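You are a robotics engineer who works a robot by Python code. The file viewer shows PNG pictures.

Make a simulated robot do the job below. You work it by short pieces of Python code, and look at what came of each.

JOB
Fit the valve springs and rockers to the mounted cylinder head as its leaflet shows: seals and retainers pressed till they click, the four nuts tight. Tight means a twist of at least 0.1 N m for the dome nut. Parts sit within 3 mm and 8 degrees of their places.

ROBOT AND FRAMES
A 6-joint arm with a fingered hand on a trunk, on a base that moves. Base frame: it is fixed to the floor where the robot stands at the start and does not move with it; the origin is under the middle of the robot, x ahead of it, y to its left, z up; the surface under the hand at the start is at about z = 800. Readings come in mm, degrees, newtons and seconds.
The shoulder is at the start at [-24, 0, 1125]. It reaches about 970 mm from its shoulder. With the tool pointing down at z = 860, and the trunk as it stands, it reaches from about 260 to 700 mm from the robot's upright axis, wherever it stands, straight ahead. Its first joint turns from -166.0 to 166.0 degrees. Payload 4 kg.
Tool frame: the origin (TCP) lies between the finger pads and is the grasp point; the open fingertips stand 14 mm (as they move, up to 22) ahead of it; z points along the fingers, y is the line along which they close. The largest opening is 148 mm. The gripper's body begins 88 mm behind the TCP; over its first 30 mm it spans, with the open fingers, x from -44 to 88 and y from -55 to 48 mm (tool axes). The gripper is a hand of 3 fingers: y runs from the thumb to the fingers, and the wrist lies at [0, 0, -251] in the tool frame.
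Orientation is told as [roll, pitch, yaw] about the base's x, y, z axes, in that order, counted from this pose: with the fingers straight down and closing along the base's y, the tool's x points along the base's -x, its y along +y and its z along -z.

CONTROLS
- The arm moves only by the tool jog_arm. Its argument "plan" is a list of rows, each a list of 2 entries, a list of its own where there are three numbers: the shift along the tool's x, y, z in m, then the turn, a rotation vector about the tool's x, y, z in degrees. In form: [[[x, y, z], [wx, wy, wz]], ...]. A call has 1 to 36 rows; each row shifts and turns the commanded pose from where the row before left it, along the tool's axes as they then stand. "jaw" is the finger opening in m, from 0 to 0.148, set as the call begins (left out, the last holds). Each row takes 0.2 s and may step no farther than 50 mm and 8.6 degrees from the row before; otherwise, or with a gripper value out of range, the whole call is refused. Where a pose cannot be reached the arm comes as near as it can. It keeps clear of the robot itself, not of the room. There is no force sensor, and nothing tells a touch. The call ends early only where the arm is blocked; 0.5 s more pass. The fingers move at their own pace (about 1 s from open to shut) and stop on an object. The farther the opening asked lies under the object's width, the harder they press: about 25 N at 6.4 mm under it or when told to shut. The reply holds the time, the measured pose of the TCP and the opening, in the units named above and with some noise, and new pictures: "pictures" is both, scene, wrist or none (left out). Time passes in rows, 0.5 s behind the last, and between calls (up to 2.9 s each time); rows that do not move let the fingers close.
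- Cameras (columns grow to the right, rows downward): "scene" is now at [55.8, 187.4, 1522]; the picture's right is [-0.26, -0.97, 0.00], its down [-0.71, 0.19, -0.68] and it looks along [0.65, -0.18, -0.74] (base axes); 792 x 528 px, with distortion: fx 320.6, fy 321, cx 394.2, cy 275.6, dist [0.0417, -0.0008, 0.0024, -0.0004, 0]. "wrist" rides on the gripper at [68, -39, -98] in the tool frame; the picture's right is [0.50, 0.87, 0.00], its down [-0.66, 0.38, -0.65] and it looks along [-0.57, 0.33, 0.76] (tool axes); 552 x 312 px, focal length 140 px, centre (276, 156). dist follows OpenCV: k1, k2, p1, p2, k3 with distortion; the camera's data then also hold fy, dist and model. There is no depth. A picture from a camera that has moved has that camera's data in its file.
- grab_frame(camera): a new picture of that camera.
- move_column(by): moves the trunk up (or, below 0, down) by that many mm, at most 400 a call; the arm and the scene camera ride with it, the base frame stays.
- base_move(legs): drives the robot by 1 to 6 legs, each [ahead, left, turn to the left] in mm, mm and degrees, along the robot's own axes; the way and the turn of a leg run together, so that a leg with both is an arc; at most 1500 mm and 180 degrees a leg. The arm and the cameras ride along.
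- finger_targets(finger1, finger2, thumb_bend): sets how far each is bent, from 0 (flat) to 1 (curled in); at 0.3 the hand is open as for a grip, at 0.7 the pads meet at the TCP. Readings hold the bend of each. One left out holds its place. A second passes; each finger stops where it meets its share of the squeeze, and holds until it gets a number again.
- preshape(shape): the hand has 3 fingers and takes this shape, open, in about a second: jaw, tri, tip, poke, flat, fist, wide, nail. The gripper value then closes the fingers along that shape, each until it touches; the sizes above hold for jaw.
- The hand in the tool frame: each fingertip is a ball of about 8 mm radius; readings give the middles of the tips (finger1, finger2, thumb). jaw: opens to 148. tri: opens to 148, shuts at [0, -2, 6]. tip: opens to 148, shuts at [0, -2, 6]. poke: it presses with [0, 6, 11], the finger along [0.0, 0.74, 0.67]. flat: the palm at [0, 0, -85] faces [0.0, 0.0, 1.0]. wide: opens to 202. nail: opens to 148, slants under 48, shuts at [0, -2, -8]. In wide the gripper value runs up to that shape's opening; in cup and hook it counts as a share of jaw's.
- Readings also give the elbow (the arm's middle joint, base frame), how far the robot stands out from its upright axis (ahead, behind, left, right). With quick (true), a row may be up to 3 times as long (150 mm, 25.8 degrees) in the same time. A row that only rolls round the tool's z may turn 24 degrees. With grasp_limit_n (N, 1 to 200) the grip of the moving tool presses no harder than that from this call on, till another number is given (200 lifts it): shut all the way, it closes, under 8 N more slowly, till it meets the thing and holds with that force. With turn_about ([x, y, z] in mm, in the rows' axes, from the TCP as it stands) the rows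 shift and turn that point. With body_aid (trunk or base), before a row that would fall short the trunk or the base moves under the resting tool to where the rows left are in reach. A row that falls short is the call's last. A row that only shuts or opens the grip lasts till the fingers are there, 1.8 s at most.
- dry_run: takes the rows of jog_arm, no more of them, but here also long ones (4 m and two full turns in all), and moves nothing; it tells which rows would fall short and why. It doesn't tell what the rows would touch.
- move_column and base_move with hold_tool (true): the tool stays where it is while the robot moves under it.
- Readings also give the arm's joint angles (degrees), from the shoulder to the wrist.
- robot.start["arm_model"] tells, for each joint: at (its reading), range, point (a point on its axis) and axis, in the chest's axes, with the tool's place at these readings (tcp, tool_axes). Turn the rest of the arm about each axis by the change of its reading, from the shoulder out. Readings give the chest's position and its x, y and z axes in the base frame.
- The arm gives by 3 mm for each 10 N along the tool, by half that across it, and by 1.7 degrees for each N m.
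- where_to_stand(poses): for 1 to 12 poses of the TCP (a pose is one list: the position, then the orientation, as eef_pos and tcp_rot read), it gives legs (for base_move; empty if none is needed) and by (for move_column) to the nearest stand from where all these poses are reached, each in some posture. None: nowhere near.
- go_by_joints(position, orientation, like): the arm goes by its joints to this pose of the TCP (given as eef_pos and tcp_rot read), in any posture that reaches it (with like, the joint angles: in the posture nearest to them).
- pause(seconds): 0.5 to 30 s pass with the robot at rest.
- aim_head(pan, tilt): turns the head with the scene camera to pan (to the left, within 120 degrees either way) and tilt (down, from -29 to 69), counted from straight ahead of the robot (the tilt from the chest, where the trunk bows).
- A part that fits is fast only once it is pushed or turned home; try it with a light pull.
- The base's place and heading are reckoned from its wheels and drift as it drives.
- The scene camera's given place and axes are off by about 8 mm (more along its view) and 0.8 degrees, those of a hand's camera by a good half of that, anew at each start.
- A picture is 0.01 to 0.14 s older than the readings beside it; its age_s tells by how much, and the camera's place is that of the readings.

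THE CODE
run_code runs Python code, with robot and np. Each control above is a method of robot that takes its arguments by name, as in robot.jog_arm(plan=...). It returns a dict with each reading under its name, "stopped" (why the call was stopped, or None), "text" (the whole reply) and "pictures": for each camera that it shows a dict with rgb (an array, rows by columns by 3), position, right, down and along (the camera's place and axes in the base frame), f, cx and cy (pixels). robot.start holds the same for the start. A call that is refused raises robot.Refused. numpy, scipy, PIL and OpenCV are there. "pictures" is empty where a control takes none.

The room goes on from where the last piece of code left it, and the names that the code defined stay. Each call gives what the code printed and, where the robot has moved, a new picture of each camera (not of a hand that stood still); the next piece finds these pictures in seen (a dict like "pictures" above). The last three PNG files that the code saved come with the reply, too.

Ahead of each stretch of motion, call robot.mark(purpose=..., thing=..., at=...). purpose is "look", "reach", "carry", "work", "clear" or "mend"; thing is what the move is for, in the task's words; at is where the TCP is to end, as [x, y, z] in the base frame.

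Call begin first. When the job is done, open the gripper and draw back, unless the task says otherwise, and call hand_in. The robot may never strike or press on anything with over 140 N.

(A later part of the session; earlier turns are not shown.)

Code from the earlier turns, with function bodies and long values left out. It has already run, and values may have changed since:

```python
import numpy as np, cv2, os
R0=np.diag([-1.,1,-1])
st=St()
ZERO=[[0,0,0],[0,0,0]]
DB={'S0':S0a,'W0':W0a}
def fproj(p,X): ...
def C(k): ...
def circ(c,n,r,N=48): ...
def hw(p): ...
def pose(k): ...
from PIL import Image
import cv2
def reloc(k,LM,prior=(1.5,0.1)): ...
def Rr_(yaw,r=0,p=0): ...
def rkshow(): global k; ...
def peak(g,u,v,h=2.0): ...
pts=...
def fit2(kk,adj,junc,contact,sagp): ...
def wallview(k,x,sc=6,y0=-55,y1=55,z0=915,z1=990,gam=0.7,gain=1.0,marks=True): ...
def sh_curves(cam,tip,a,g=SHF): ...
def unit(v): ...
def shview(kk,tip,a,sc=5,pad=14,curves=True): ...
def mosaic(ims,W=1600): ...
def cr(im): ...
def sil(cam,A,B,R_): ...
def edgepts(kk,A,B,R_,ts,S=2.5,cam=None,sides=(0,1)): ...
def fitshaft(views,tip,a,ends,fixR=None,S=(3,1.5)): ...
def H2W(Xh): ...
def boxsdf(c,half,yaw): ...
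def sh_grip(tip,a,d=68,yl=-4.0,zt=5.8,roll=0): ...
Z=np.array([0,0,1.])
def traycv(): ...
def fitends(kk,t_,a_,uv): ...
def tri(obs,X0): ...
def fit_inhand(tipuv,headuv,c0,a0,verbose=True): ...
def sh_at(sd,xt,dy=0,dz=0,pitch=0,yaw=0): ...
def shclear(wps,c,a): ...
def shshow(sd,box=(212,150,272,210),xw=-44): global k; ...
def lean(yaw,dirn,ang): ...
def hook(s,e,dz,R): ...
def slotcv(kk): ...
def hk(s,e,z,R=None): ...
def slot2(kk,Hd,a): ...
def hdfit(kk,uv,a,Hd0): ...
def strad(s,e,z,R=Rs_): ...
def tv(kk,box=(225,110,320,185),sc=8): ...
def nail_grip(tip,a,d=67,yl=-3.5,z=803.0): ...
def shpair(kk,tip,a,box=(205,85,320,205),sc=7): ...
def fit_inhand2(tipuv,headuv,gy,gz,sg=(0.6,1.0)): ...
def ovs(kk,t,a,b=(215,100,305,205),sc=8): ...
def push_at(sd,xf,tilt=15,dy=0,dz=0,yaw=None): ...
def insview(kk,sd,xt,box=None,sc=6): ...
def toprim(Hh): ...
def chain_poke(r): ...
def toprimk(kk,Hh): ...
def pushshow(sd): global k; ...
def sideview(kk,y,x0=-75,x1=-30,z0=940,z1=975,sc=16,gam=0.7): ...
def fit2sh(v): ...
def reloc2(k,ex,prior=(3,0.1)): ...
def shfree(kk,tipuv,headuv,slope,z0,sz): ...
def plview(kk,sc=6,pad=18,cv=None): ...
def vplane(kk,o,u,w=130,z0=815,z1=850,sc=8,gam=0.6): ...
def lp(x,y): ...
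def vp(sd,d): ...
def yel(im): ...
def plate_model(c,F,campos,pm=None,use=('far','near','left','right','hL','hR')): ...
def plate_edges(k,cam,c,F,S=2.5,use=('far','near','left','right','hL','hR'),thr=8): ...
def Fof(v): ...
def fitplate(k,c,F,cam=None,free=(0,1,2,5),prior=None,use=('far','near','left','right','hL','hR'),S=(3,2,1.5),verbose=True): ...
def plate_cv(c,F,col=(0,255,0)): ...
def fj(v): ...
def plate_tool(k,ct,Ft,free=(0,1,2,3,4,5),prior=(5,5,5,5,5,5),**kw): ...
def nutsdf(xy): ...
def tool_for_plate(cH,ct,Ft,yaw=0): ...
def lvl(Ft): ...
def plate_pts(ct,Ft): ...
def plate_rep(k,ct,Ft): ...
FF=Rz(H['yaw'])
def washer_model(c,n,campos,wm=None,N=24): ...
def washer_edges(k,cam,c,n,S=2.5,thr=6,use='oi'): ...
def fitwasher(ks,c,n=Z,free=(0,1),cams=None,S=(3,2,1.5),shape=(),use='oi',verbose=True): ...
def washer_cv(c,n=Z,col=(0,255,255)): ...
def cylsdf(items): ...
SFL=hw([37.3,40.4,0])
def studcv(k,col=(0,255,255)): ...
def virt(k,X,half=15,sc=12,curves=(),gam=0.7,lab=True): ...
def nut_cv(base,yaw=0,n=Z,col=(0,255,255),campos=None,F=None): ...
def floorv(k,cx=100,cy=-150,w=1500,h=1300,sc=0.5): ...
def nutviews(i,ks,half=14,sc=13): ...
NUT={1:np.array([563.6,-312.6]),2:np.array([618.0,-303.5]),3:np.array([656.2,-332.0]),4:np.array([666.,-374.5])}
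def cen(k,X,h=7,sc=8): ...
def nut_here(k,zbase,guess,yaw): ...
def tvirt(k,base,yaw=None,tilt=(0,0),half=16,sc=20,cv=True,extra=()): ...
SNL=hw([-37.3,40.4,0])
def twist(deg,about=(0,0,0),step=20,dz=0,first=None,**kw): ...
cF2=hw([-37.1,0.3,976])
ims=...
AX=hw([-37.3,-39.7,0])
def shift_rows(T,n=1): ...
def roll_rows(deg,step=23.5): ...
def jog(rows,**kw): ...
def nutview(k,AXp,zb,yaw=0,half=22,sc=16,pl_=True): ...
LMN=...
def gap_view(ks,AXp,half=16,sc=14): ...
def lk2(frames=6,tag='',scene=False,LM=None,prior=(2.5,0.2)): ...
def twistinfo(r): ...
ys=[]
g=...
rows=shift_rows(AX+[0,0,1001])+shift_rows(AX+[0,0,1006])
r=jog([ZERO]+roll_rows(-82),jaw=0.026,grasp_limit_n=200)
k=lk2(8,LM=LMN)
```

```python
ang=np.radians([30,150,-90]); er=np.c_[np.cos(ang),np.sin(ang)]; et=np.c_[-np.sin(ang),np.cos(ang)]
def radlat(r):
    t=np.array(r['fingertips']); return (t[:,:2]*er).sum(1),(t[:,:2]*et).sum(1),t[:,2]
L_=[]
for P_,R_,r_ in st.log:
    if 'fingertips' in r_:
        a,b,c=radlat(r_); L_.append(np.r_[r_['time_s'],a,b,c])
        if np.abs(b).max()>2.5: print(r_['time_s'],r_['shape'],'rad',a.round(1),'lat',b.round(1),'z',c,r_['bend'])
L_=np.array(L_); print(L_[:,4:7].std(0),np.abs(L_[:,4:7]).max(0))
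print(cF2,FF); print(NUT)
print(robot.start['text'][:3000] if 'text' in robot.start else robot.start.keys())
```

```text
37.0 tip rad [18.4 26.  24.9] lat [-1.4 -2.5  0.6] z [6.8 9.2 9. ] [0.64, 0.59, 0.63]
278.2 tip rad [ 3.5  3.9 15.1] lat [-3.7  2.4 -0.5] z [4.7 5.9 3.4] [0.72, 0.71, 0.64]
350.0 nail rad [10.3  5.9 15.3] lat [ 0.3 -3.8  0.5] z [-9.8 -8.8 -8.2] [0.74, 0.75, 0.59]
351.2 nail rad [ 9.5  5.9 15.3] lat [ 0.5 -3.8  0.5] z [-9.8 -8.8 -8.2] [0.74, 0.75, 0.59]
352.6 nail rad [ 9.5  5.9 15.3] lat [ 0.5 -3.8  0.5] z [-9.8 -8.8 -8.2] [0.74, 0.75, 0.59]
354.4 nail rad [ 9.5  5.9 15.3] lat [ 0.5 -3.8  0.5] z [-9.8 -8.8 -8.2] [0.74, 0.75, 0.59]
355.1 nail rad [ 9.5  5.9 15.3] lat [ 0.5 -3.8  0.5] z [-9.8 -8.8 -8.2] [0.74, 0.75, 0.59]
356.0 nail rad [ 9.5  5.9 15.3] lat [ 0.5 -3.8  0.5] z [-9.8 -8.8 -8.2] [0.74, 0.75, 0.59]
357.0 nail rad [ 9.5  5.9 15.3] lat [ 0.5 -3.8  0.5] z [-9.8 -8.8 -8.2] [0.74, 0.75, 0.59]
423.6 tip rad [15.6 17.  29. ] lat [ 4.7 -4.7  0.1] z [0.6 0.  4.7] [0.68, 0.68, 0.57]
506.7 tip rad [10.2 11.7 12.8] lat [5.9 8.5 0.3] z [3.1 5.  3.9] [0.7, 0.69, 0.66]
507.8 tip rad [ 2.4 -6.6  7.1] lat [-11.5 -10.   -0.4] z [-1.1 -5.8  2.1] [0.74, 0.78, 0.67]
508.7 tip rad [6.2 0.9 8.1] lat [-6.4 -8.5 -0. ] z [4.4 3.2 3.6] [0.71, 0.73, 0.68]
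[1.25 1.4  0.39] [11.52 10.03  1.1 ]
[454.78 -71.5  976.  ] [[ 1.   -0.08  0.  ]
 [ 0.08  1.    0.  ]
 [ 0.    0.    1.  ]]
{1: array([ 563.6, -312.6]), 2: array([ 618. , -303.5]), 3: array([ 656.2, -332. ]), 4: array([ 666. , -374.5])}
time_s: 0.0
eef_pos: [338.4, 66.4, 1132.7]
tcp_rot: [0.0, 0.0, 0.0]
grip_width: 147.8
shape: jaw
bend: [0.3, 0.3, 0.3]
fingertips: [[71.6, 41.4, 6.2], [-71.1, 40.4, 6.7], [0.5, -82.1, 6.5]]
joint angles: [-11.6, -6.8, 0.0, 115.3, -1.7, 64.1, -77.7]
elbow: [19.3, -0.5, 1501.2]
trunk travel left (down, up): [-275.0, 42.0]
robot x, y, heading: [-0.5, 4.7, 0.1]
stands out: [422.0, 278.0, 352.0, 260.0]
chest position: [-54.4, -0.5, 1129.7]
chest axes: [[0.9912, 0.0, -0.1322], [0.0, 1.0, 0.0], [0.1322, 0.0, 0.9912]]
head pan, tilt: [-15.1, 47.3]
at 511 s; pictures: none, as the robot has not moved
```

```python
def tinfo(r):
    a,b,c=radlat(r); t=np.array(r['fingertips'])[:,:2]; A=2*(t[1:]-t[0]); cc=np.linalg.solve(A,(t[1:]**2).sum(1)-(t[0]**2).sum())
    e=st.R.T@(np.array(r['eef_pos'])-st.P)
    print('  rad',a.round(1),'lat(+lead)',b.round(1),'z',c,'| nut in tool',cc.round(1),'rho %.1f'%np.linalg.norm(t[0]-cc),'| arm err tool',e.round(1))
robot.mark(purpose='work',thing='dome nut 1',at=[458,-111,991.5])
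r=jog(shift_rows(AX+[0,0,997])+shift_rows(AX+[0,0,991.5])); tinfo(r)
r=jog([ZERO],jaw=0.0,grasp_limit_n=14); tinfo(r)
k=lk2(8,LM=LMN); ka=k
r=jog(roll_rows(40,20)); tinfo(r)
k=lk2(8,LM=LMN)
Image.fromarray(np.vstack([nutview(ka,AX,978,0),nutview(k,AX,978,0)])).save('b.png')
```

```text
t 511.5 pos [459.1, -112.0, 991.6] rot [0.2, 0.0, -89.9] w 26.9 stop None | err [ 1.15 -0.63  0.1 ] aerr [ 0.  -0.2  0.1] | q [0.7, 12.5, 0.0, 115.7, 0.1, 44.0, -0.7]
  tips [[17.7, 9.9, 6.5], [-18.4, 9.8, 4.6], [0.0, -21.2, 5.5]] [0.63, 0.63, 0.63]
  rad [20.3 20.8 21.2] lat(+lead) [-0.3  0.7 -0. ] z [6.5 4.6 5.5] | nut in tool [-0.3 -0.4] rho 20.8 | arm err tool [-0.6  1.2 -0.1]
t 513.0 pos [458.8, -111.5, 991.2] rot [0.3, 0.0, -89.9] w 12.2 stop None | err [ 0.85 -0.13 -0.3 ] aerr [ 0.  -0.3  0.1] | q [0.6, 12.6, 0.0, 115.7, 0.1, 44.0, -0.7]
  tips [[9.9, 7.2, 5.1], [-11.8, 6.5, 5.1], [0.1, -13.4, 4.3]] [0.68, 0.68, 0.67]
  rad [12.2 13.5 13.4] lat(+lead) [1.3 0.3 0.1] z [5.1 5.1 4.3] | nut in tool [-0.7 -0.4] rho 13.0 | arm err tool [-0.1  0.9  0.3]
  loc W274 [ 0.4  -1.67  0.41  0.1   0.12  0.16] n {'rim': 2, 'table': 21, 'leaf': 31} med 0.18 sd [0.39 0.4  0.27]
  true [ 457.07 -110.9   991.61] true-cmd [-0.88  0.47  0.11] raw [-0.28 -1.13  2.71]
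  TCP H [-38.14 -39.15 991.61] 
t 514.3 pos [459.4, -111.7, 991.5] rot [0.0, -0.1, -129.7] w 11.8 stop None | err [ 1.45 -0.33  0.  ] aerr [-0.08  0.06  0.3 ] | q [0.6, 12.7, 0.0, 115.5, 0.0, 44.2, 39.2]
  tips [[9.8, 5.3, 5.4], [-11.8, 6.5, 5.1], [-0.5, -13.1, 6.0]] [0.68, 0.68, 0.67]
  rad [11.1 13.5 13.1] lat(+lead) [-0.3  0.3 -0.5] z [5.4 5.1 6. ] | nut in tool [-1.4 -0.5] rho 12.6 | arm err tool [0.7 1.3 0. ]
  loc W275 [ 0.37 -0.68 -1.55  0.04  0.03 -0.01] n {'rim': 1, 'leaf': 5} med 0.09 sd [0.91 0.58 0.7 ]
  true [ 457.86 -110.03  991.66] true-cmd [-0.09  1.34  0.16] raw [ 0.51 -0.26  2.76]
  TCP H [-37.28 -38.36 991.66]
at 514 s; pictures: scene, wrist, b.png
```

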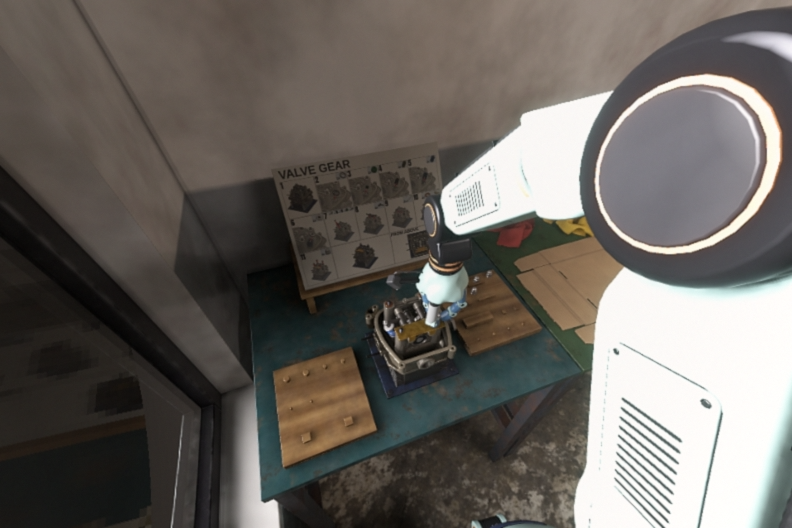

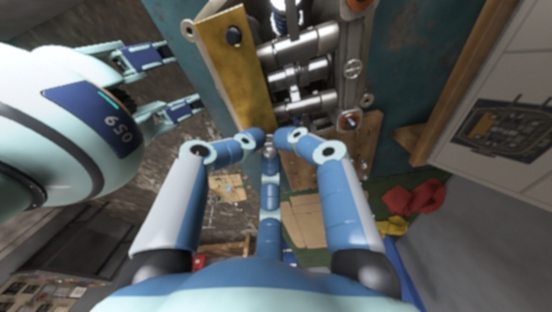

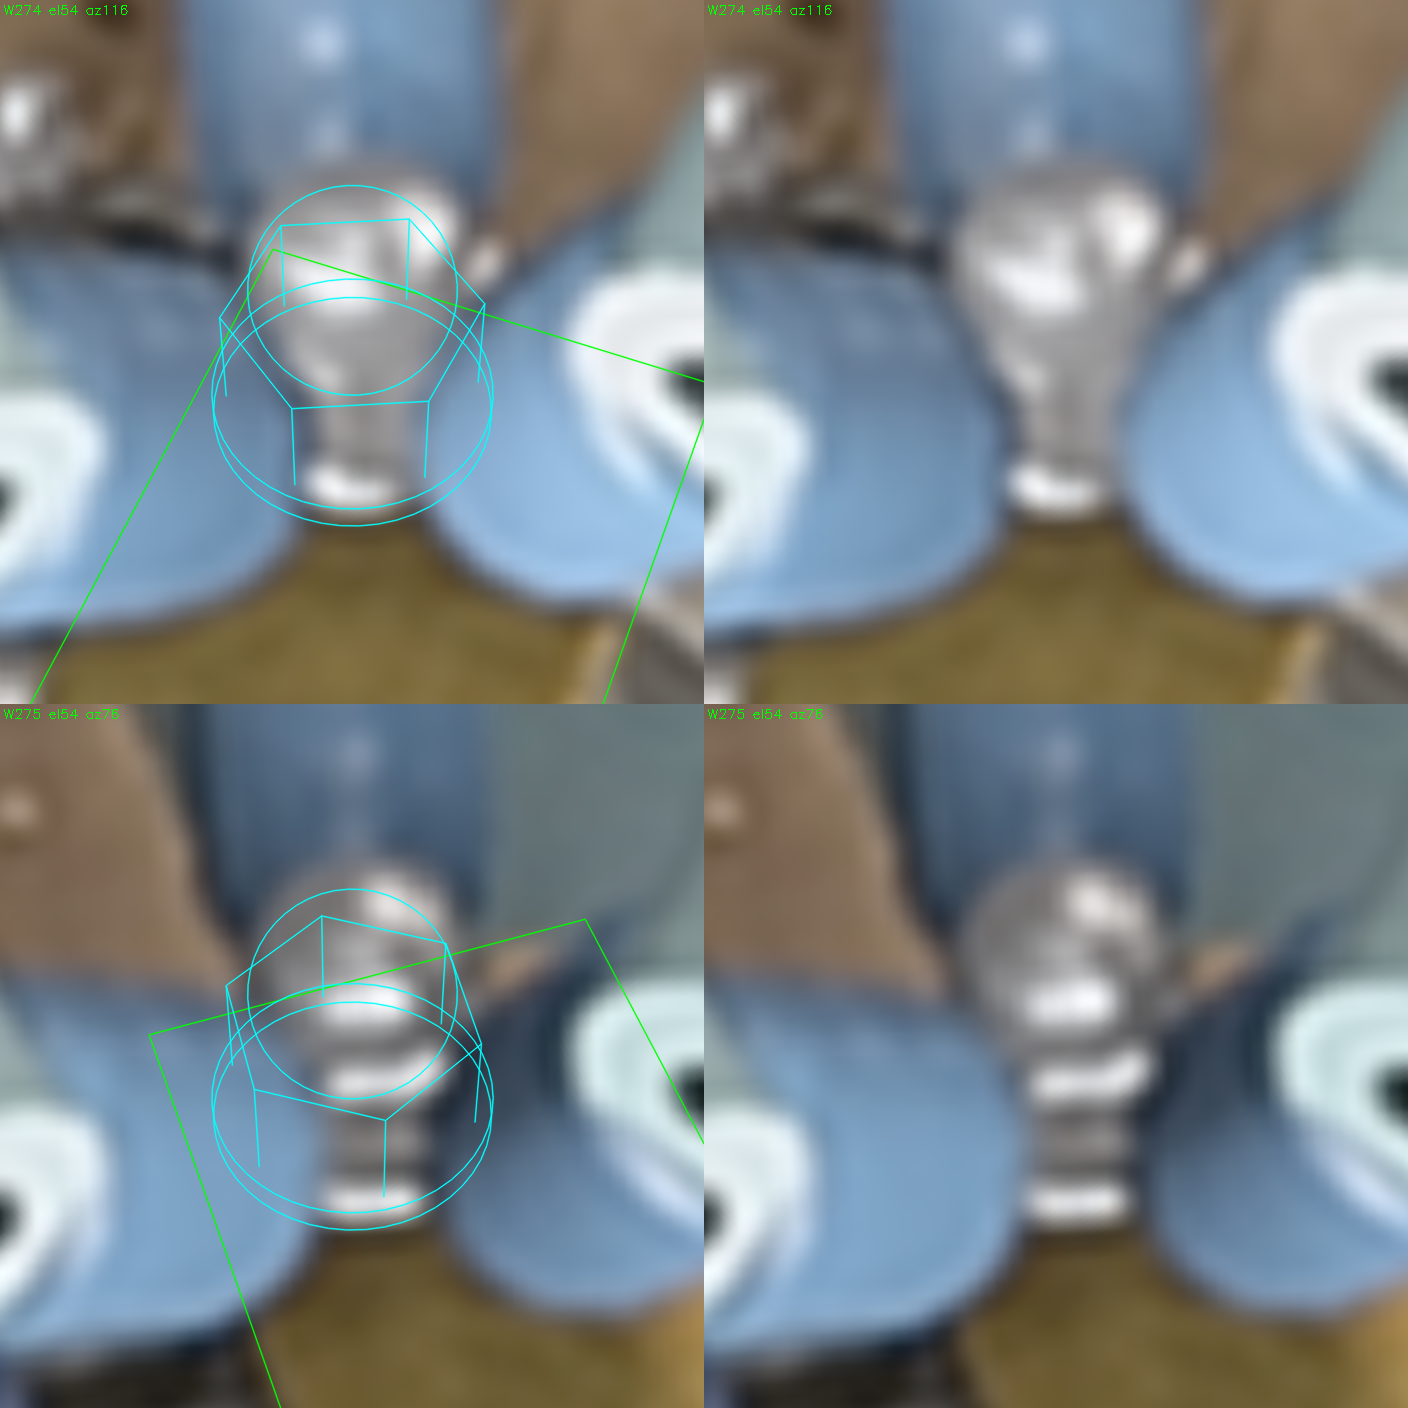

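```python
r=jog(roll_rows(60,20)); tinfo(r)
ka=lk2(8,LM=LMN)
a,b,c=radlat(r)
if b[:2].mean()>-1.5 and b[:2].mean()<2.5:
    r=jog(roll_rows(62,21)); tinfo(r)
    k=lk2(8,LM=LMN)
    Image.fromarray(np.vstack([nutview(ka,AX,978,0),nutview(k,AX,978,0)])).save('b.png')
else: Image.fromarray(nutview(ka,AX,978,0)).save('b.png')
```

```text
t 515.4 pos [459.2, -111.6, 991.3] rot [0.2, 0.3, 169.8] w 12.0 stop None | err [ 1.25 -0.23 -0.2 ] aerr [-0.25 -0.26 -0.2 ] | q [0.4, 12.5, 0.0, 115.7, -0.3, 43.9, 100.1]
  tips [[11.2, 6.4, 7.1], [-10.5, 7.4, 4.8], [-0.4, -12.0, 5.1]] [0.68, 0.68, 0.67]
  rad [12.9 12.8 12. ] lat(+lead) [-0.1 -1.2 -0.4] z [7.1 4.8 5.1] | nut in tool [0.1 0.6] rho 12.6 | arm err tool [1.3 0.  0.2]
no matches
no matches
  true [ 459.18 -108.42  991.26] true-cmd [ 1.23  2.96 -0.24] raw [1.83 1.36 2.36]
  TCP H [-35.82 -36.86 991.26] 
t 516.4 pos [459.0, -112.0, 991.1] rot [-0.1, 0.3, 107.7] w 12.0 stop None | err [ 1.05 -0.63 -0.4 ] aerr [-0.25 -0.19 -0.3 ] | q [0.5, 12.6, 0.0, 115.7, -0.3, 43.9, 162.1]
  tips [[11.0, 4.9, 6.2], [-10.5, 7.4, 4.8], [-0.4, -12.0, 5.1]] [0.68, 0.68, 0.67]
  rad [12.  12.8 12. ] lat(+lead) [-1.3 -1.2 -0.4] z [6.2 4.8 5.1] | nut in tool [-0.4  0.3] rho 12.3 | arm err tool [ 0.9 -0.8  0.4]
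  loc W277 [ 0.65 -0.58  0.36  0.18  0.07  0.55] n {'rim': 1, 'table': 32, 'x': 1} med 0.29 sd [0.27 0.31 0.22]
  true [ 459.57 -111.54  991.76] true-cmd [ 1.62 -0.17  0.26] raw [ 2.22 -1.77  2.86]
  TCP H [-35.7  -40.   991.76]
at 516 s; pictures: scene, wrist, b.png
```

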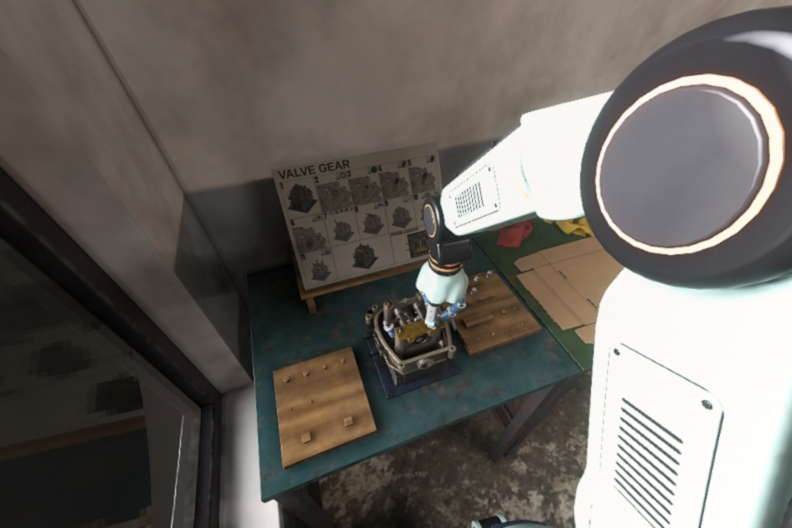

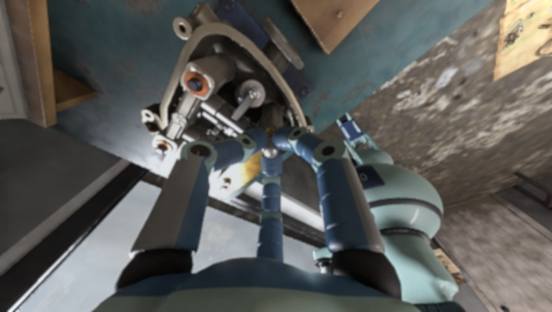

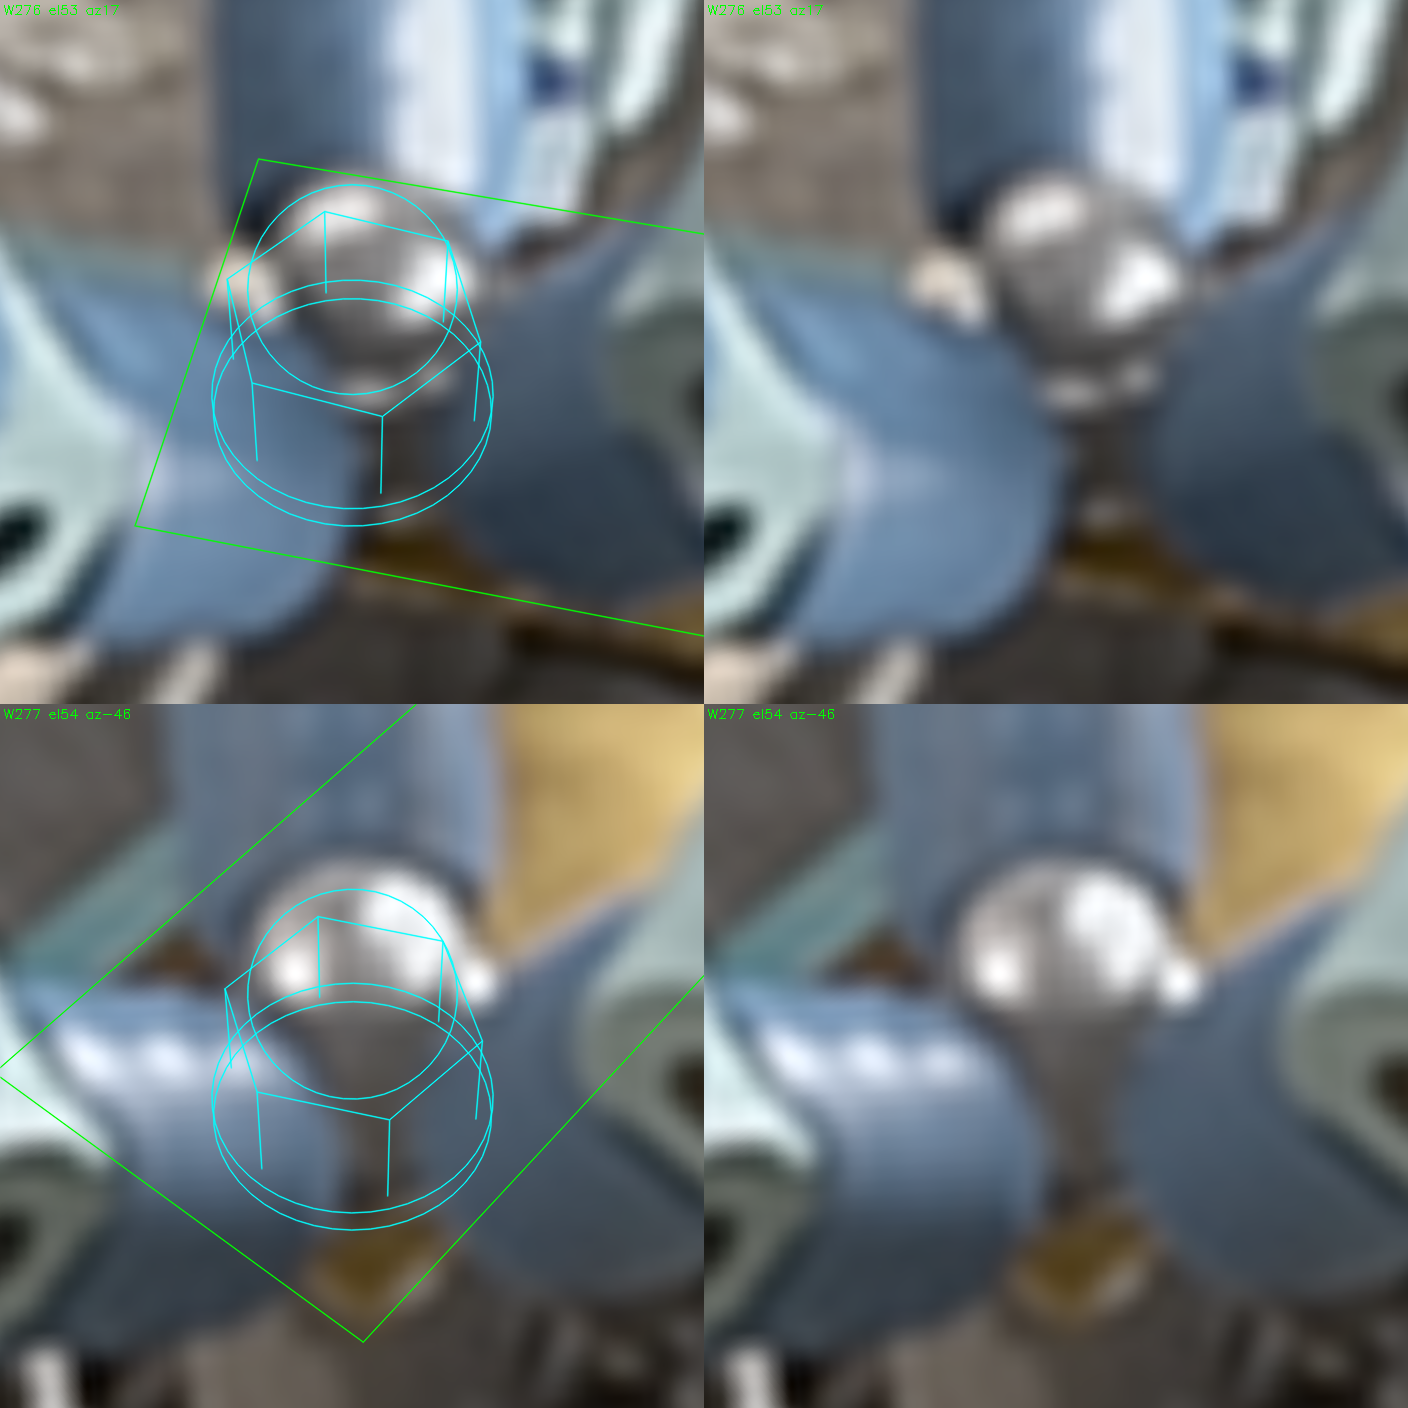

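```python
r=jog([ZERO]+roll_rows(-162),jaw=0.026,grasp_limit_n=200); tinfo(r)
k=lk2(16,LM=LMN)
def nv(k,half=14,sc=24,z=987): return virt(k,AX+[0,0,z],half,sc,[np.array([AX+[0,0,970],AX+[0,0,1000]]),(circ(AX+[0,0,978],Z,9),(0,255,255))],gam=1.0)
Image.fromarray(np.vstack([np.hstack([nv('W273'),nv('W274')]),np.hstack([nv(k),virt(k,AX+[0,0,987],14,24,gam=1.0)])])).save('b.png')
```

```text
t 519.6 pos [457.6, -110.4, 990.8] rot [0.5, 0.0, -90.1] w 27.2 stop None | err [-0.35  0.97 -0.7 ] aerr [-0.  -0.5 -0.1] | q [0.6, 12.5, 0.0, 115.9, 0.1, 43.7, -0.6]
  tips [[19.1, 11.0, 4.7], [-18.8, 11.3, 5.7], [-0.2, -20.5, 6.0]] [0.63, 0.63, 0.63]
  rad [22.  21.9 20.5] lat(+lead) [-0.  -0.4 -0.2] z [4.7 5.7 6. ] | nut in tool [0.1 1. ] rho 21.5 | arm err tool [ 1.  -0.3  0.7]
  loc W278 [-0.42 -1.67  0.33  0.14  0.15  0.08] n {'rim': 1, 'table': 20, 'leaf': 31} med 0.19 sd [0.44 0.42 0.29]
  true [ 457.14 -110.61  992.02] true-cmd [-0.81  0.76  0.52] raw [-0.21 -0.84  3.12]
  TCP H [-38.04 -38.87 992.02]
at 520 s; pictures: scene, wrist, b.png
```

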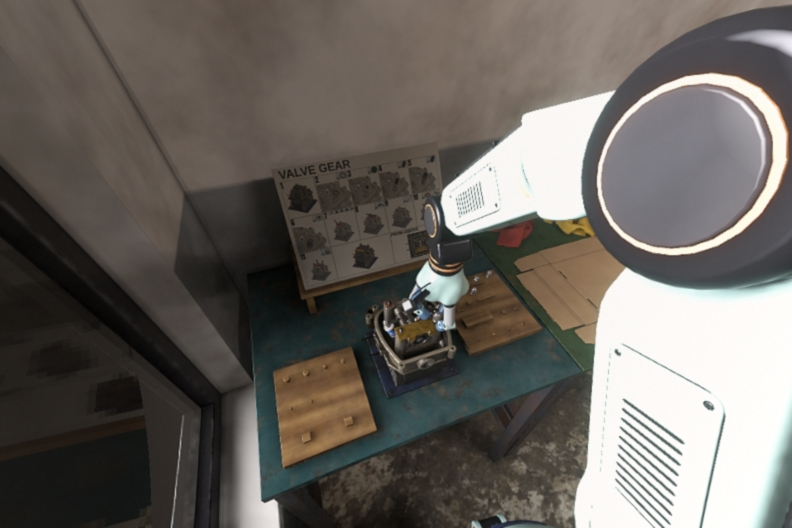

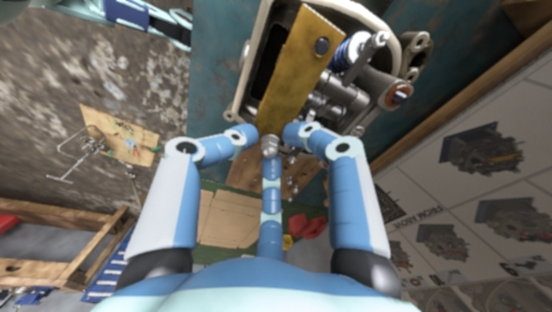

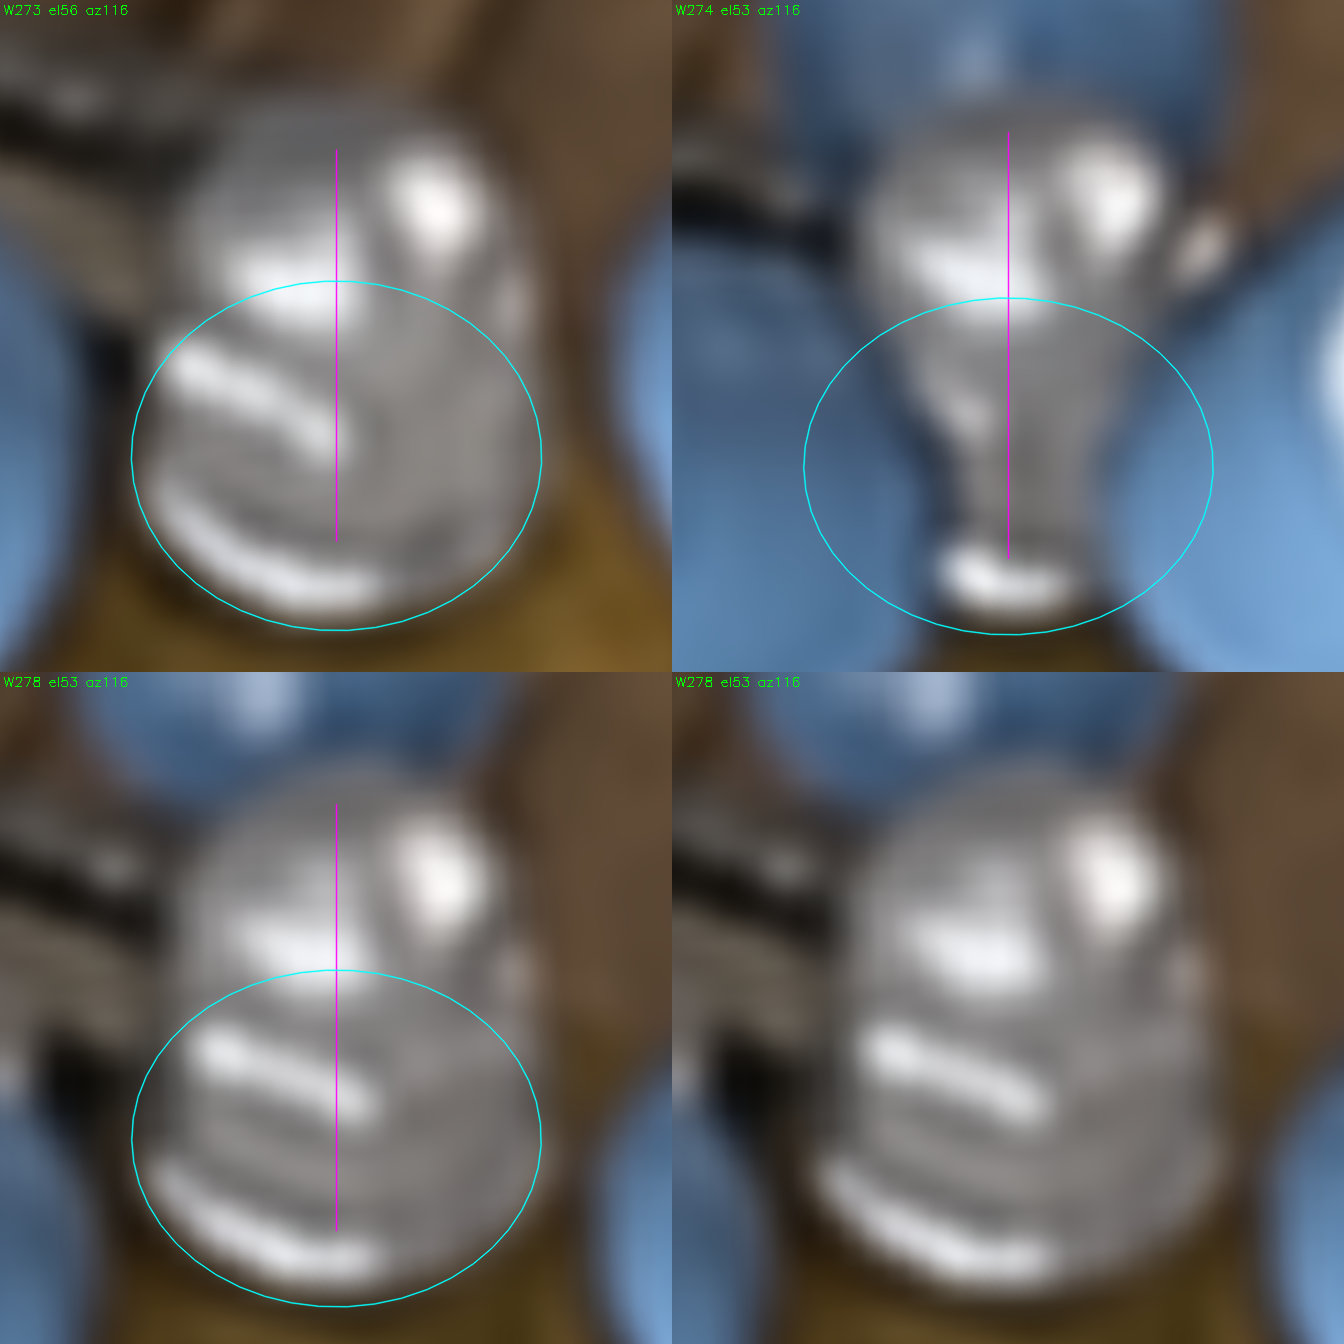

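```python
from scipy.optimize import least_squares
from scipy.ndimage import map_coordinates, gaussian_filter
def gray(k): return np.asarray(C(k)['rgb'],float).mean(2)
def pshift(ka,kb,c,h=5,init=(0,0)):
    A=gaussian_filter(gray(ka),0.5); B=gaussian_filter(gray(kb),0.5)
    yy,xx=np.mgrid[-h:h+0.1:0.5,-h:h+0.1:0.5]; a=map_coordinates(A,[yy+c[1],xx+c[0]],order=3)
    def f(p):
        b=map_coordinates(B,[yy+c[1]+p[1],xx+c[0]+p[0]],order=3); return (p[2]*b+p[3]-a).ravel()
    s=least_squares(f,[init[0],init[1],1,0]); return s.x[:2],np.std(s.fun)/np.std(a)
def cmp_pts(ka,kb,pts):
    for nm,X,h in pts:
        X=np.array(X,float); ua=fproj(C(ka),X[None])[0]; ub=fproj(C(kb),X[None])[0]
        s,q=pshift(ka,kb,ua,h,ub-ua); print('%-10s at'%nm,ua.round(1),'shift',s.round(2),'predicted',(ub-ua).round(2),'resid',(s-ub+ua).round(2),'q %.2f'%q)
pts=[('dome',AX+[0,0,992],3),('flange',AX+[-4,8,979],2),('studNL',SNL+[0,0,981],6),('studFL',SFL+[0,0,980],8),('rocker',hw(0,0)+[0,0,965],8),('shaft',hw(-10,-10)+[0,0,965],6),('plateNLc',hw(-52,52)+[0,0,976],6),('plateNLc2',hw(-28,52)+[0,0,976],6)]
cmp_pts('W274','W278',pts)
print('1 mm down ->',fproj(C('W278'),(AX+[0,0,991])[None])[0]-fproj(C('W278'),(AX+[0,0,992])[None])[0])
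ims=[cv2.resize(np.asarray(C(kk)['rgb'],np.uint8)[0:175,200:420],None,fx=4,fy=4,interpolation=cv2.INTER_CUBIC) for kk in('W274','W278')]
Image.fromarray(np.vstack(ims)).save('a.png')
```

```text
Traceback (most recent call last):
  File "code453", line 14, in <module>
    pts=[('dome',AX+[0,0,992],3),('flange',AX+[-4,8,979],2),('studNL',SNL+[0,0,981],6),('studFL',SFL+[0,0,980],8),('rocker',hw(0,0)+[0,0,965],8),('shaft',hw(-10,-10)+[0,0,965],6),('plateNLc',hw(-52,52)+[0,0,976],6),('plateNLc2',hw(-28,52)+[0,0,976],6)]
                                                                                                                            ~~^^^^^
TypeError: hw() takes 1 positional argument but 2 were given
at 520 s; pictures: none, as the robot has not moved
```

```python
def H3(x,y,z): return hw(np.array([[x,y,z]],float))[0]
print(H3(-37.3,-39.7,0))
pts=[('dome',AX+[0,0,992],3),('flange',AX+[-4,8,979],2),('studNL',SNL+[0,0,981],6),('studFL',SFL+[0,0,980],8),('rocker',H3(0,0,965),8),('shaft',H3(-10,-10,965),6),('plateNLc',H3(-52,52,976),6),('plateNLc2',H3(-28,52,976),6)]
cmp_pts('W274','W278',pts)
print('1 mm down ->',fproj(C('W278'),(AX+[0,0,991])[None])[0]-fproj(C('W278'),(AX+[0,0,992])[None])[0])
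ims=[cv2.resize(np.asarray(C(kk)['rgb'],np.uint8)[0:175,200:420],None,fx=4,fy=4,interpolation=cv2.INTER_CUBIC) for kk in('W274','W278')]
Image.fromarray(np.vstack(ims)).save('a.png')
```

```text
[ 457.95 -111.37    0.  ]
dome       at [270.1 149.9] shift [-0.08 -0.27] predicted [-0.21 -0.1 ] resid [ 0.13 -0.18] q 0.10
flange     at [270.8 133.4] shift [ 0.53 -0.02] predicted [-0.26 -0.04] resid [0.79 0.03] q 0.08
studNL     at [322.5  45. ] shift [-0.87  0.27] predicted [-0.78  0.29] resid [-0.08 -0.02] q 0.15
studFL     at [402.1  97. ] shift [-1.   -0.18] predicted [-1.02 -0.21] resid [0.01 0.03] q 0.05
rocker     at [324.  114.8] shift [ 2.44 -0.46] predicted [-0.5  -0.13] resid [ 2.95 -0.34] q 0.53
shaft      at [309.1 119.7] shift [ 1.84 -5.06] predicted [-0.43 -0.11] resid [ 2.27 -4.95] q 0.61
plateNLc   at [311.5   6.7] shift [0.49 0.46] predicted [-0.85  0.53] resid [ 1.34 -0.07] q 0.12
plateNLc2  at [344.6  30.6] shift [-0.74  0.17] predicted [-0.94  0.31] resid [ 0.21 -0.14] q 0.04
1 mm down -> [ 0.03 -0.69]
at 520 s; pictures: a.png
```

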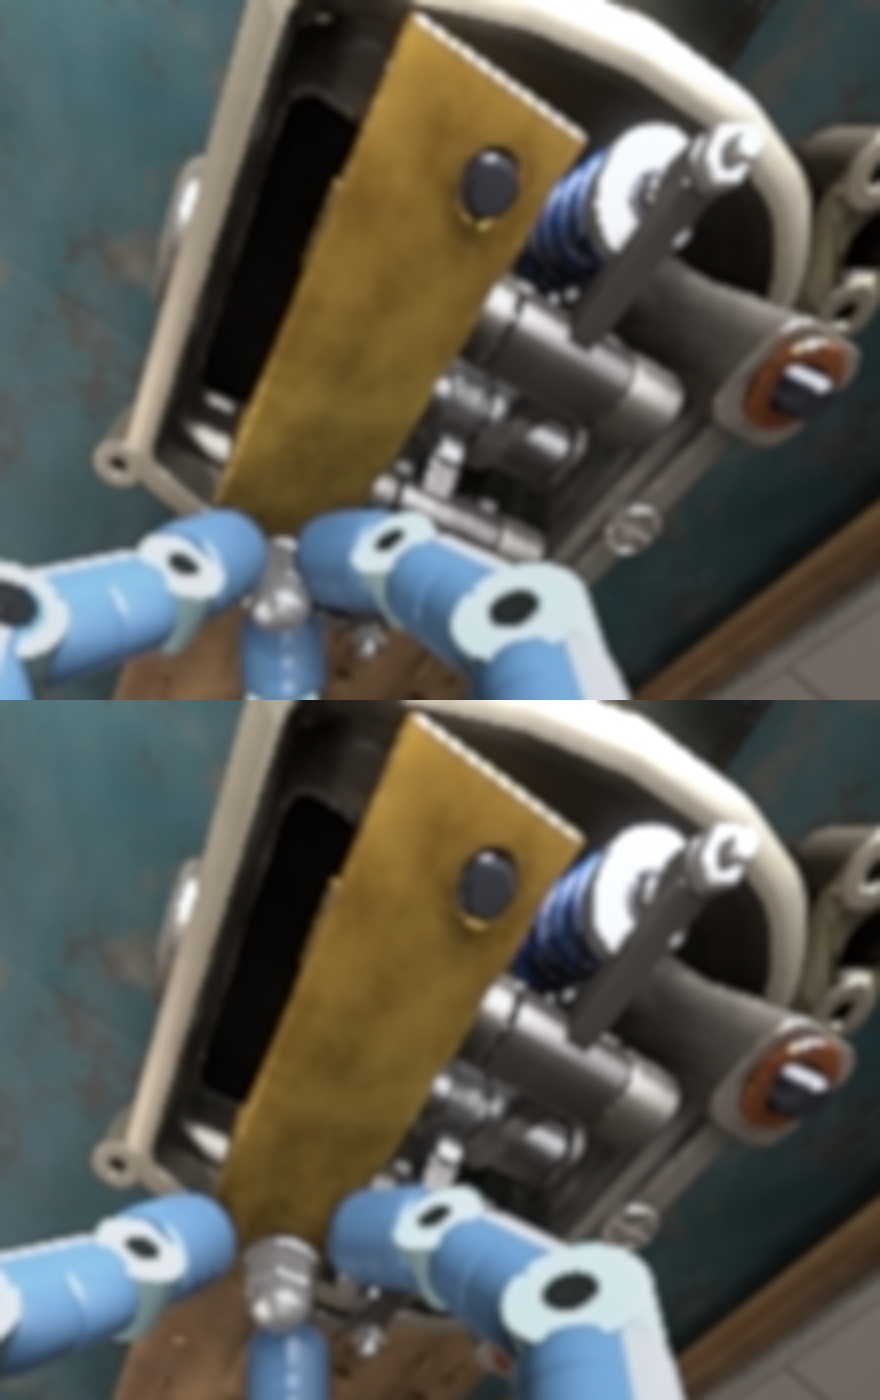

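```python
r=jog(roll_rows(-36,18)); 
k0=lk2(10,LM=LMN)
r=jog([ZERO],jaw=0.0,grasp_limit_n=14); tinfo(r)
ks=[lk2(10,LM=LMN)]
for i in range(2):
    r=jog(roll_rows(15)); tinfo(r); ks.append(lk2(10,LM=LMN))
def tyaw(k):
    P,R=pose(k); M=R@R0.T; return np.degrees(np.arctan2(M[1,0],M[0,0]))
def cyaw(k):
    M=C(k)['cmd'][1]@R0.T if 'cmd' in C(k) else DB[k]['cmd'][1]@R0.T; return np.degrees(np.arctan2(M[1,0],M[0,0]))
for kk in ['W273','W274','W275','W277','W278',k0]+ks: print(kk,'cmd %.2f true %.2f d %.2f'%(cyaw(kk),tyaw(kk),(tyaw(kk)-cyaw(kk)+180)%360-180))
def crop(k,sc=14): return cv2.resize(np.asarray(C(k)['rgb'],np.uint8)[120:170,247:297][::-1,::-1],None,fx=sc,fy=sc,interpolation=cv2.INTER_CUBIC)
Image.fromarray(np.vstack([np.hstack([crop(k0),crop(ks[0])]),np.hstack([crop(ks[1]),crop(ks[2])])])).save('b.png')
```

```text
t 520.5 pos [457.5, -110.4, 990.9] rot [0.0, -0.3, -53.5] w 27.3 stop None | err [-0.45  0.97 -0.6 ] aerr [-0.24 -0.18  0.5 ] | q [0.4, 12.5, 0.0, 115.8, -0.3, 43.9, -36.6]
  tips [[19.1, 11.0, 4.7], [-18.8, 11.3, 5.7], [-0.2, -20.5, 6.0]] [0.63, 0.63, 0.63]
Traceback (most recent call last):
  File "code52", line 48, in localize
    g,m,rs=wplane(k,pl,p); sc=q['sc']; Hh=int(q['half']*sc); S=int((5 if it==0 else 3)*sc)
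           ~~~~~~^^^^^^^^
  File "code52", line 29, in wplane
    g=np.log(np.maximum(warp(p,*a,gray(p)),0)+8); m=(warp(p,*a,vmask(k,pl,p))>0.9).astype(np.float32)
                                  ~~~~^^^
  File "code453", line 3, in gray
    def gray(k): return np.asarray(C(k)['rgb'],float).mean(2)
                                   ~^^^
  File "code17", line 3, in C
    def C(k): return fix(DB[k],k[0],None,VD.get(k))
                         ~~^^^
TypeError: unhashable type: 'dict'
at 520 s; pictures: scene, wrist
```

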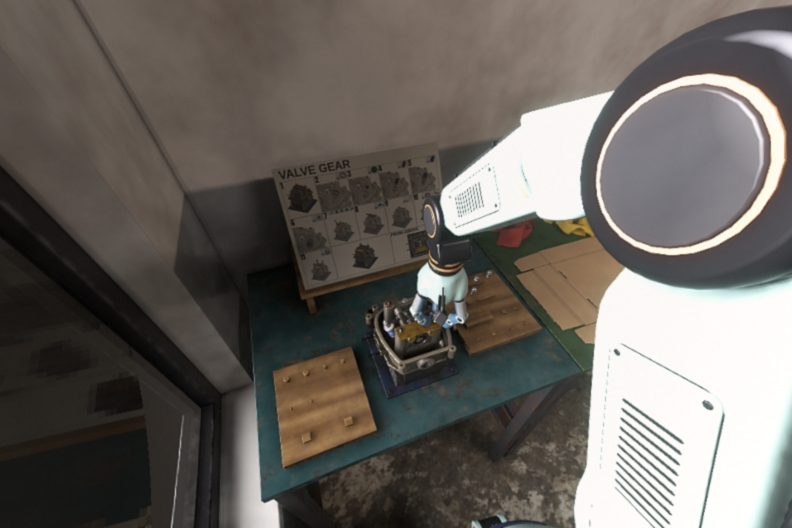

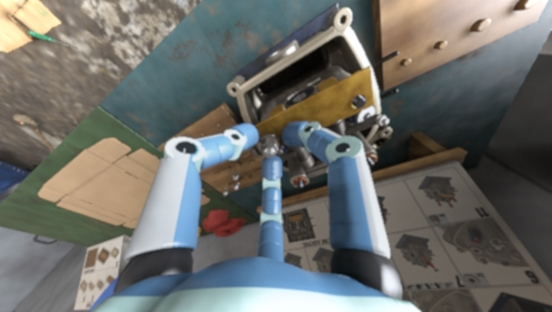

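```python
import linecache,re,types
hits=[]
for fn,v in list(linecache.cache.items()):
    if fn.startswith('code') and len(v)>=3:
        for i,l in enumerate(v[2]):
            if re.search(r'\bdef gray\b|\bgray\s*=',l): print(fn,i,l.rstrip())
mine={'ang','er','et','L_','pts','nv','H3','g','p','ys','tinfo','radlat','pshift','cmp_pts','ims','ka','a','b','c','f','map_coordinates','gaussian_filter','least_squares','gray'}
import dis
def gl(co):
    s={i.argval for i in dis.get_instructions(co) if i.opname=='LOAD_GLOBAL'}
    for c_ in co.co_consts:
        if isinstance(c_,types.CodeType): s|=gl(c_)
    return s
for nm_,fn_ in list(globals().items()):
    if isinstance(fn_,types.FunctionType) and fn_.__code__.co_filename.startswith('code'):
        u_=gl(fn_.__code__)&(mine-{'least_squares','map_coordinates','gaussian_filter'})
        if u_: print(nm_,fn_.__code__.co_filename,u_)
print(st.P,st.last['tcp_rot'],st.last['time_s'],sorted([k for k in DB if k[0]=='W'],key=lambda s:int(re.sub(r'\D','',s) or 0))[-3:])
```

```text
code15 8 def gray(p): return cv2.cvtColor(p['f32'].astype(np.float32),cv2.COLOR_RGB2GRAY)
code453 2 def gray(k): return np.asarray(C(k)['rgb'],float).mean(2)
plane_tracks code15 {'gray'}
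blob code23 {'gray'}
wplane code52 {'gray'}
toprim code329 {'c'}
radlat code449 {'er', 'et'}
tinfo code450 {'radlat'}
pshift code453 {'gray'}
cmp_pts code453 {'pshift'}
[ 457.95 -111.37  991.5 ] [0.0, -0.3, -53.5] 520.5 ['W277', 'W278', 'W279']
at 520 s; pictures: none, as the robot has not moved
```

```python
def gray(p): return cv2.cvtColor(p['f32'].astype(np.float32),cv2.COLOR_RGB2GRAY)
def gray_k(k): return gray(C(k)).astype(float)
def pshift(ka,kb,c,h=5,init=(0,0)):
    A=gaussian_filter(gray_k(ka),0.5); B=gaussian_filter(gray_k(kb),0.5)
    yy,xx=np.mgrid[-h:h+0.1:0.5,-h:h+0.1:0.5]; a=map_coordinates(A,[yy+c[1],xx+c[0]],order=3)
    def f(p):
        b=map_coordinates(B,[yy+c[1]+p[1],xx+c[0]+p[0]],order=3); return (p[2]*b+p[3]-a).ravel()
    s=least_squares(f,[init[0],init[1],1,0]); return s.x[:2],np.std(s.fun)/np.std(a)
def tyaw(k):
    P,R=pose(k); M=R@R0.T; return np.degrees(np.arctan2(M[1,0],M[0,0]))
def cyaw(k):
    M=DB[k]['cmd'][1]@R0.T; return np.degrees(np.arctan2(M[1,0],M[0,0]))
def ncrop(k,sc=14): return cv2.resize(np.clip(C(k)['f32'],0,255).astype(np.uint8)[120:170,247:297][::-1,::-1].copy(),None,fx=sc,fy=sc,interpolation=cv2.INTER_CUBIC)
k0='W279'; reloc(k0,LMN,(2.5,0.2)); _=ncrop(k0); print(cyaw(k0),tyaw(k0))
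robot.mark(purpose='work',thing='dome nut 1',at=[458,-111,991.5])
r=jog([ZERO],jaw=0.0,grasp_limit_n=14); tinfo(r)
ks=[lk2(10,LM=LMN)]
for i in range(2):
    r=jog(roll_rows(15)); tinfo(r); ks.append(lk2(10,LM=LMN))
for kk in ['W273','W274','W275','W277','W278',k0]+ks: print(kk,'cmd %.2f true %.2f d %.2f'%(cyaw(kk),tyaw(kk),(tyaw(kk)-cyaw(kk)+180)%360-180))
Image.fromarray(np.vstack([np.hstack([ncrop(k0),ncrop(ks[0])]),np.hstack([ncrop(ks[1]),ncrop(ks[2])])])).save('b.png')
```

```text
loc W279 [ 0.29 -1.31 -1.13  0.15 -0.04 -0.25] n {'rim': 1, 'table': 174, 'leaf': 29} med 0.3 sd [0.18 0.2  0.16]
  true [ 456.58 -111.08  991.58] true-cmd [-1.37  0.29  0.08] raw [-0.77 -1.31  2.68]
-53.99999999999995 -53.76158050421313
t 521.8 pos [457.2, -110.5, 990.5] rot [0.0, -0.3, -53.7] w 12.4 stop None | err [-0.75  0.87 -1.  ] aerr [-0.24 -0.18  0.3 ] | q [0.4, 12.6, 0.0, 115.8, -0.2, 43.9, -36.4]
  tips [[10.0, 6.0, 4.9], [-11.2, 6.5, 5.2], [0.4, -13.1, 5.0]] [0.68, 0.68, 0.66]
  rad [11.7 12.9 13.1] lat(+lead) [ 0.2 -0.   0.4] z [4.9 5.2 5. ] | nut in tool [-0.8 -0.6] rho 12.6 | arm err tool [ 1.1 -0.1  1. ]
  loc W280 [-0.15 -1.15 -0.29 -0.05 -0.02  0.04] n {'rim': 1, 'table': 174, 'leaf': 31} med 0.27 sd [0.18 0.19 0.15]
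  true [ 456.29 -110.71  991.25] true-cmd [-1.66  0.66 -0.25] raw [-1.06 -0.94  2.35]
  TCP H [-38.9  -38.9  991.25] 
t 522.5 pos [457.0, -110.4, 991.1] rot [0.1, -0.2, -68.7] w 11.2 stop None | err [-0.95  0.97 -0.4 ] aerr [-0.15 -0.17  0.3 ] | q [0.6, 12.5, 0.0, 115.8, 0.1, 43.9, -21.8]
  tips [[10.6, 5.5, 4.9], [-9.8, 7.9, 4.8], [-0.2, -11.9, 5.2]] [0.68, 0.68, 0.67]
  rad [11.9 12.4 11.9] lat(+lead) [-0.5 -1.9 -0.2] z [4.9 4.8 5.2] | nut in tool [-0.4  0.3] rho 12.2 | arm err tool [ 1.2 -0.5  0.4]
  loc W281 [-0.13 -2.43  0.26  0.28  0.05 -0.01] n {'rim': 2, 'table': 110, 'leaf': 36} med 0.26 sd [0.23 0.18 0.19]
  true [ 456.35 -111.24  991.36] true-cmd [-1.59  0.13 -0.14] raw [-0.99 -1.47  2.46]
  TCP H [-38.88 -39.44 991.36] 
t 523.1 pos [457.0, -110.4, 990.9] rot [0.1, -0.1, -83.9] w 11.2 stop None | err [-0.95  0.97 -0.6 ] aerr [-0.09 -0.11  0.1 ] | q [0.6, 12.6, 0.0, 115.8, -0.1, 43.9, -6.5]
  tips [[9.6, 5.5, 4.9], [-10.1, 7.3, 4.5], [-0.2, -11.9, 5.2]] [0.68, 0.68, 0.67]
  rad [11.1 12.4 11.9] lat(+lead) [-0.  -1.3 -0.2] z [4.9 4.5 5.2] | nut in tool [-0.8 -0.1] rho 11.8 | arm err tool [ 1.1 -0.8  0.6]
  loc W282 [ 0.6  -0.83 -0.05 -0.05  0.13  0.19] n {'rim': 2, 'table': 35, 'leaf': 34} med 0.2 sd [0.32 0.28 0.24]
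  true [ 456.69 -110.87  991.2 ] true-cmd [-1.26  0.51 -0.3 ] raw [-0.66 -1.09  2.3 ]
  TCP H [-38.51 -39.09 991.2 ] 
W273 cmd -90.00 true -89.90 d 0.10
W274 cmd -90.00 true -89.76 d 0.24
W275 cmd -130.00 true -129.60 d 0.40
W277 cmd 108.00 true 108.20 d 0.20
W278 cmd -90.00 true -89.85 d 0.15
W279 cmd -54.00 true -53.76 d 0.24
W280 cmd -54.00 true -53.70 d 0.30
W281 cmd -69.00 true -68.78 d 0.22
W282 cmd -84.00 true -83.58 d 0.42
at 523 s; pictures: scene, wrist, b.png
```

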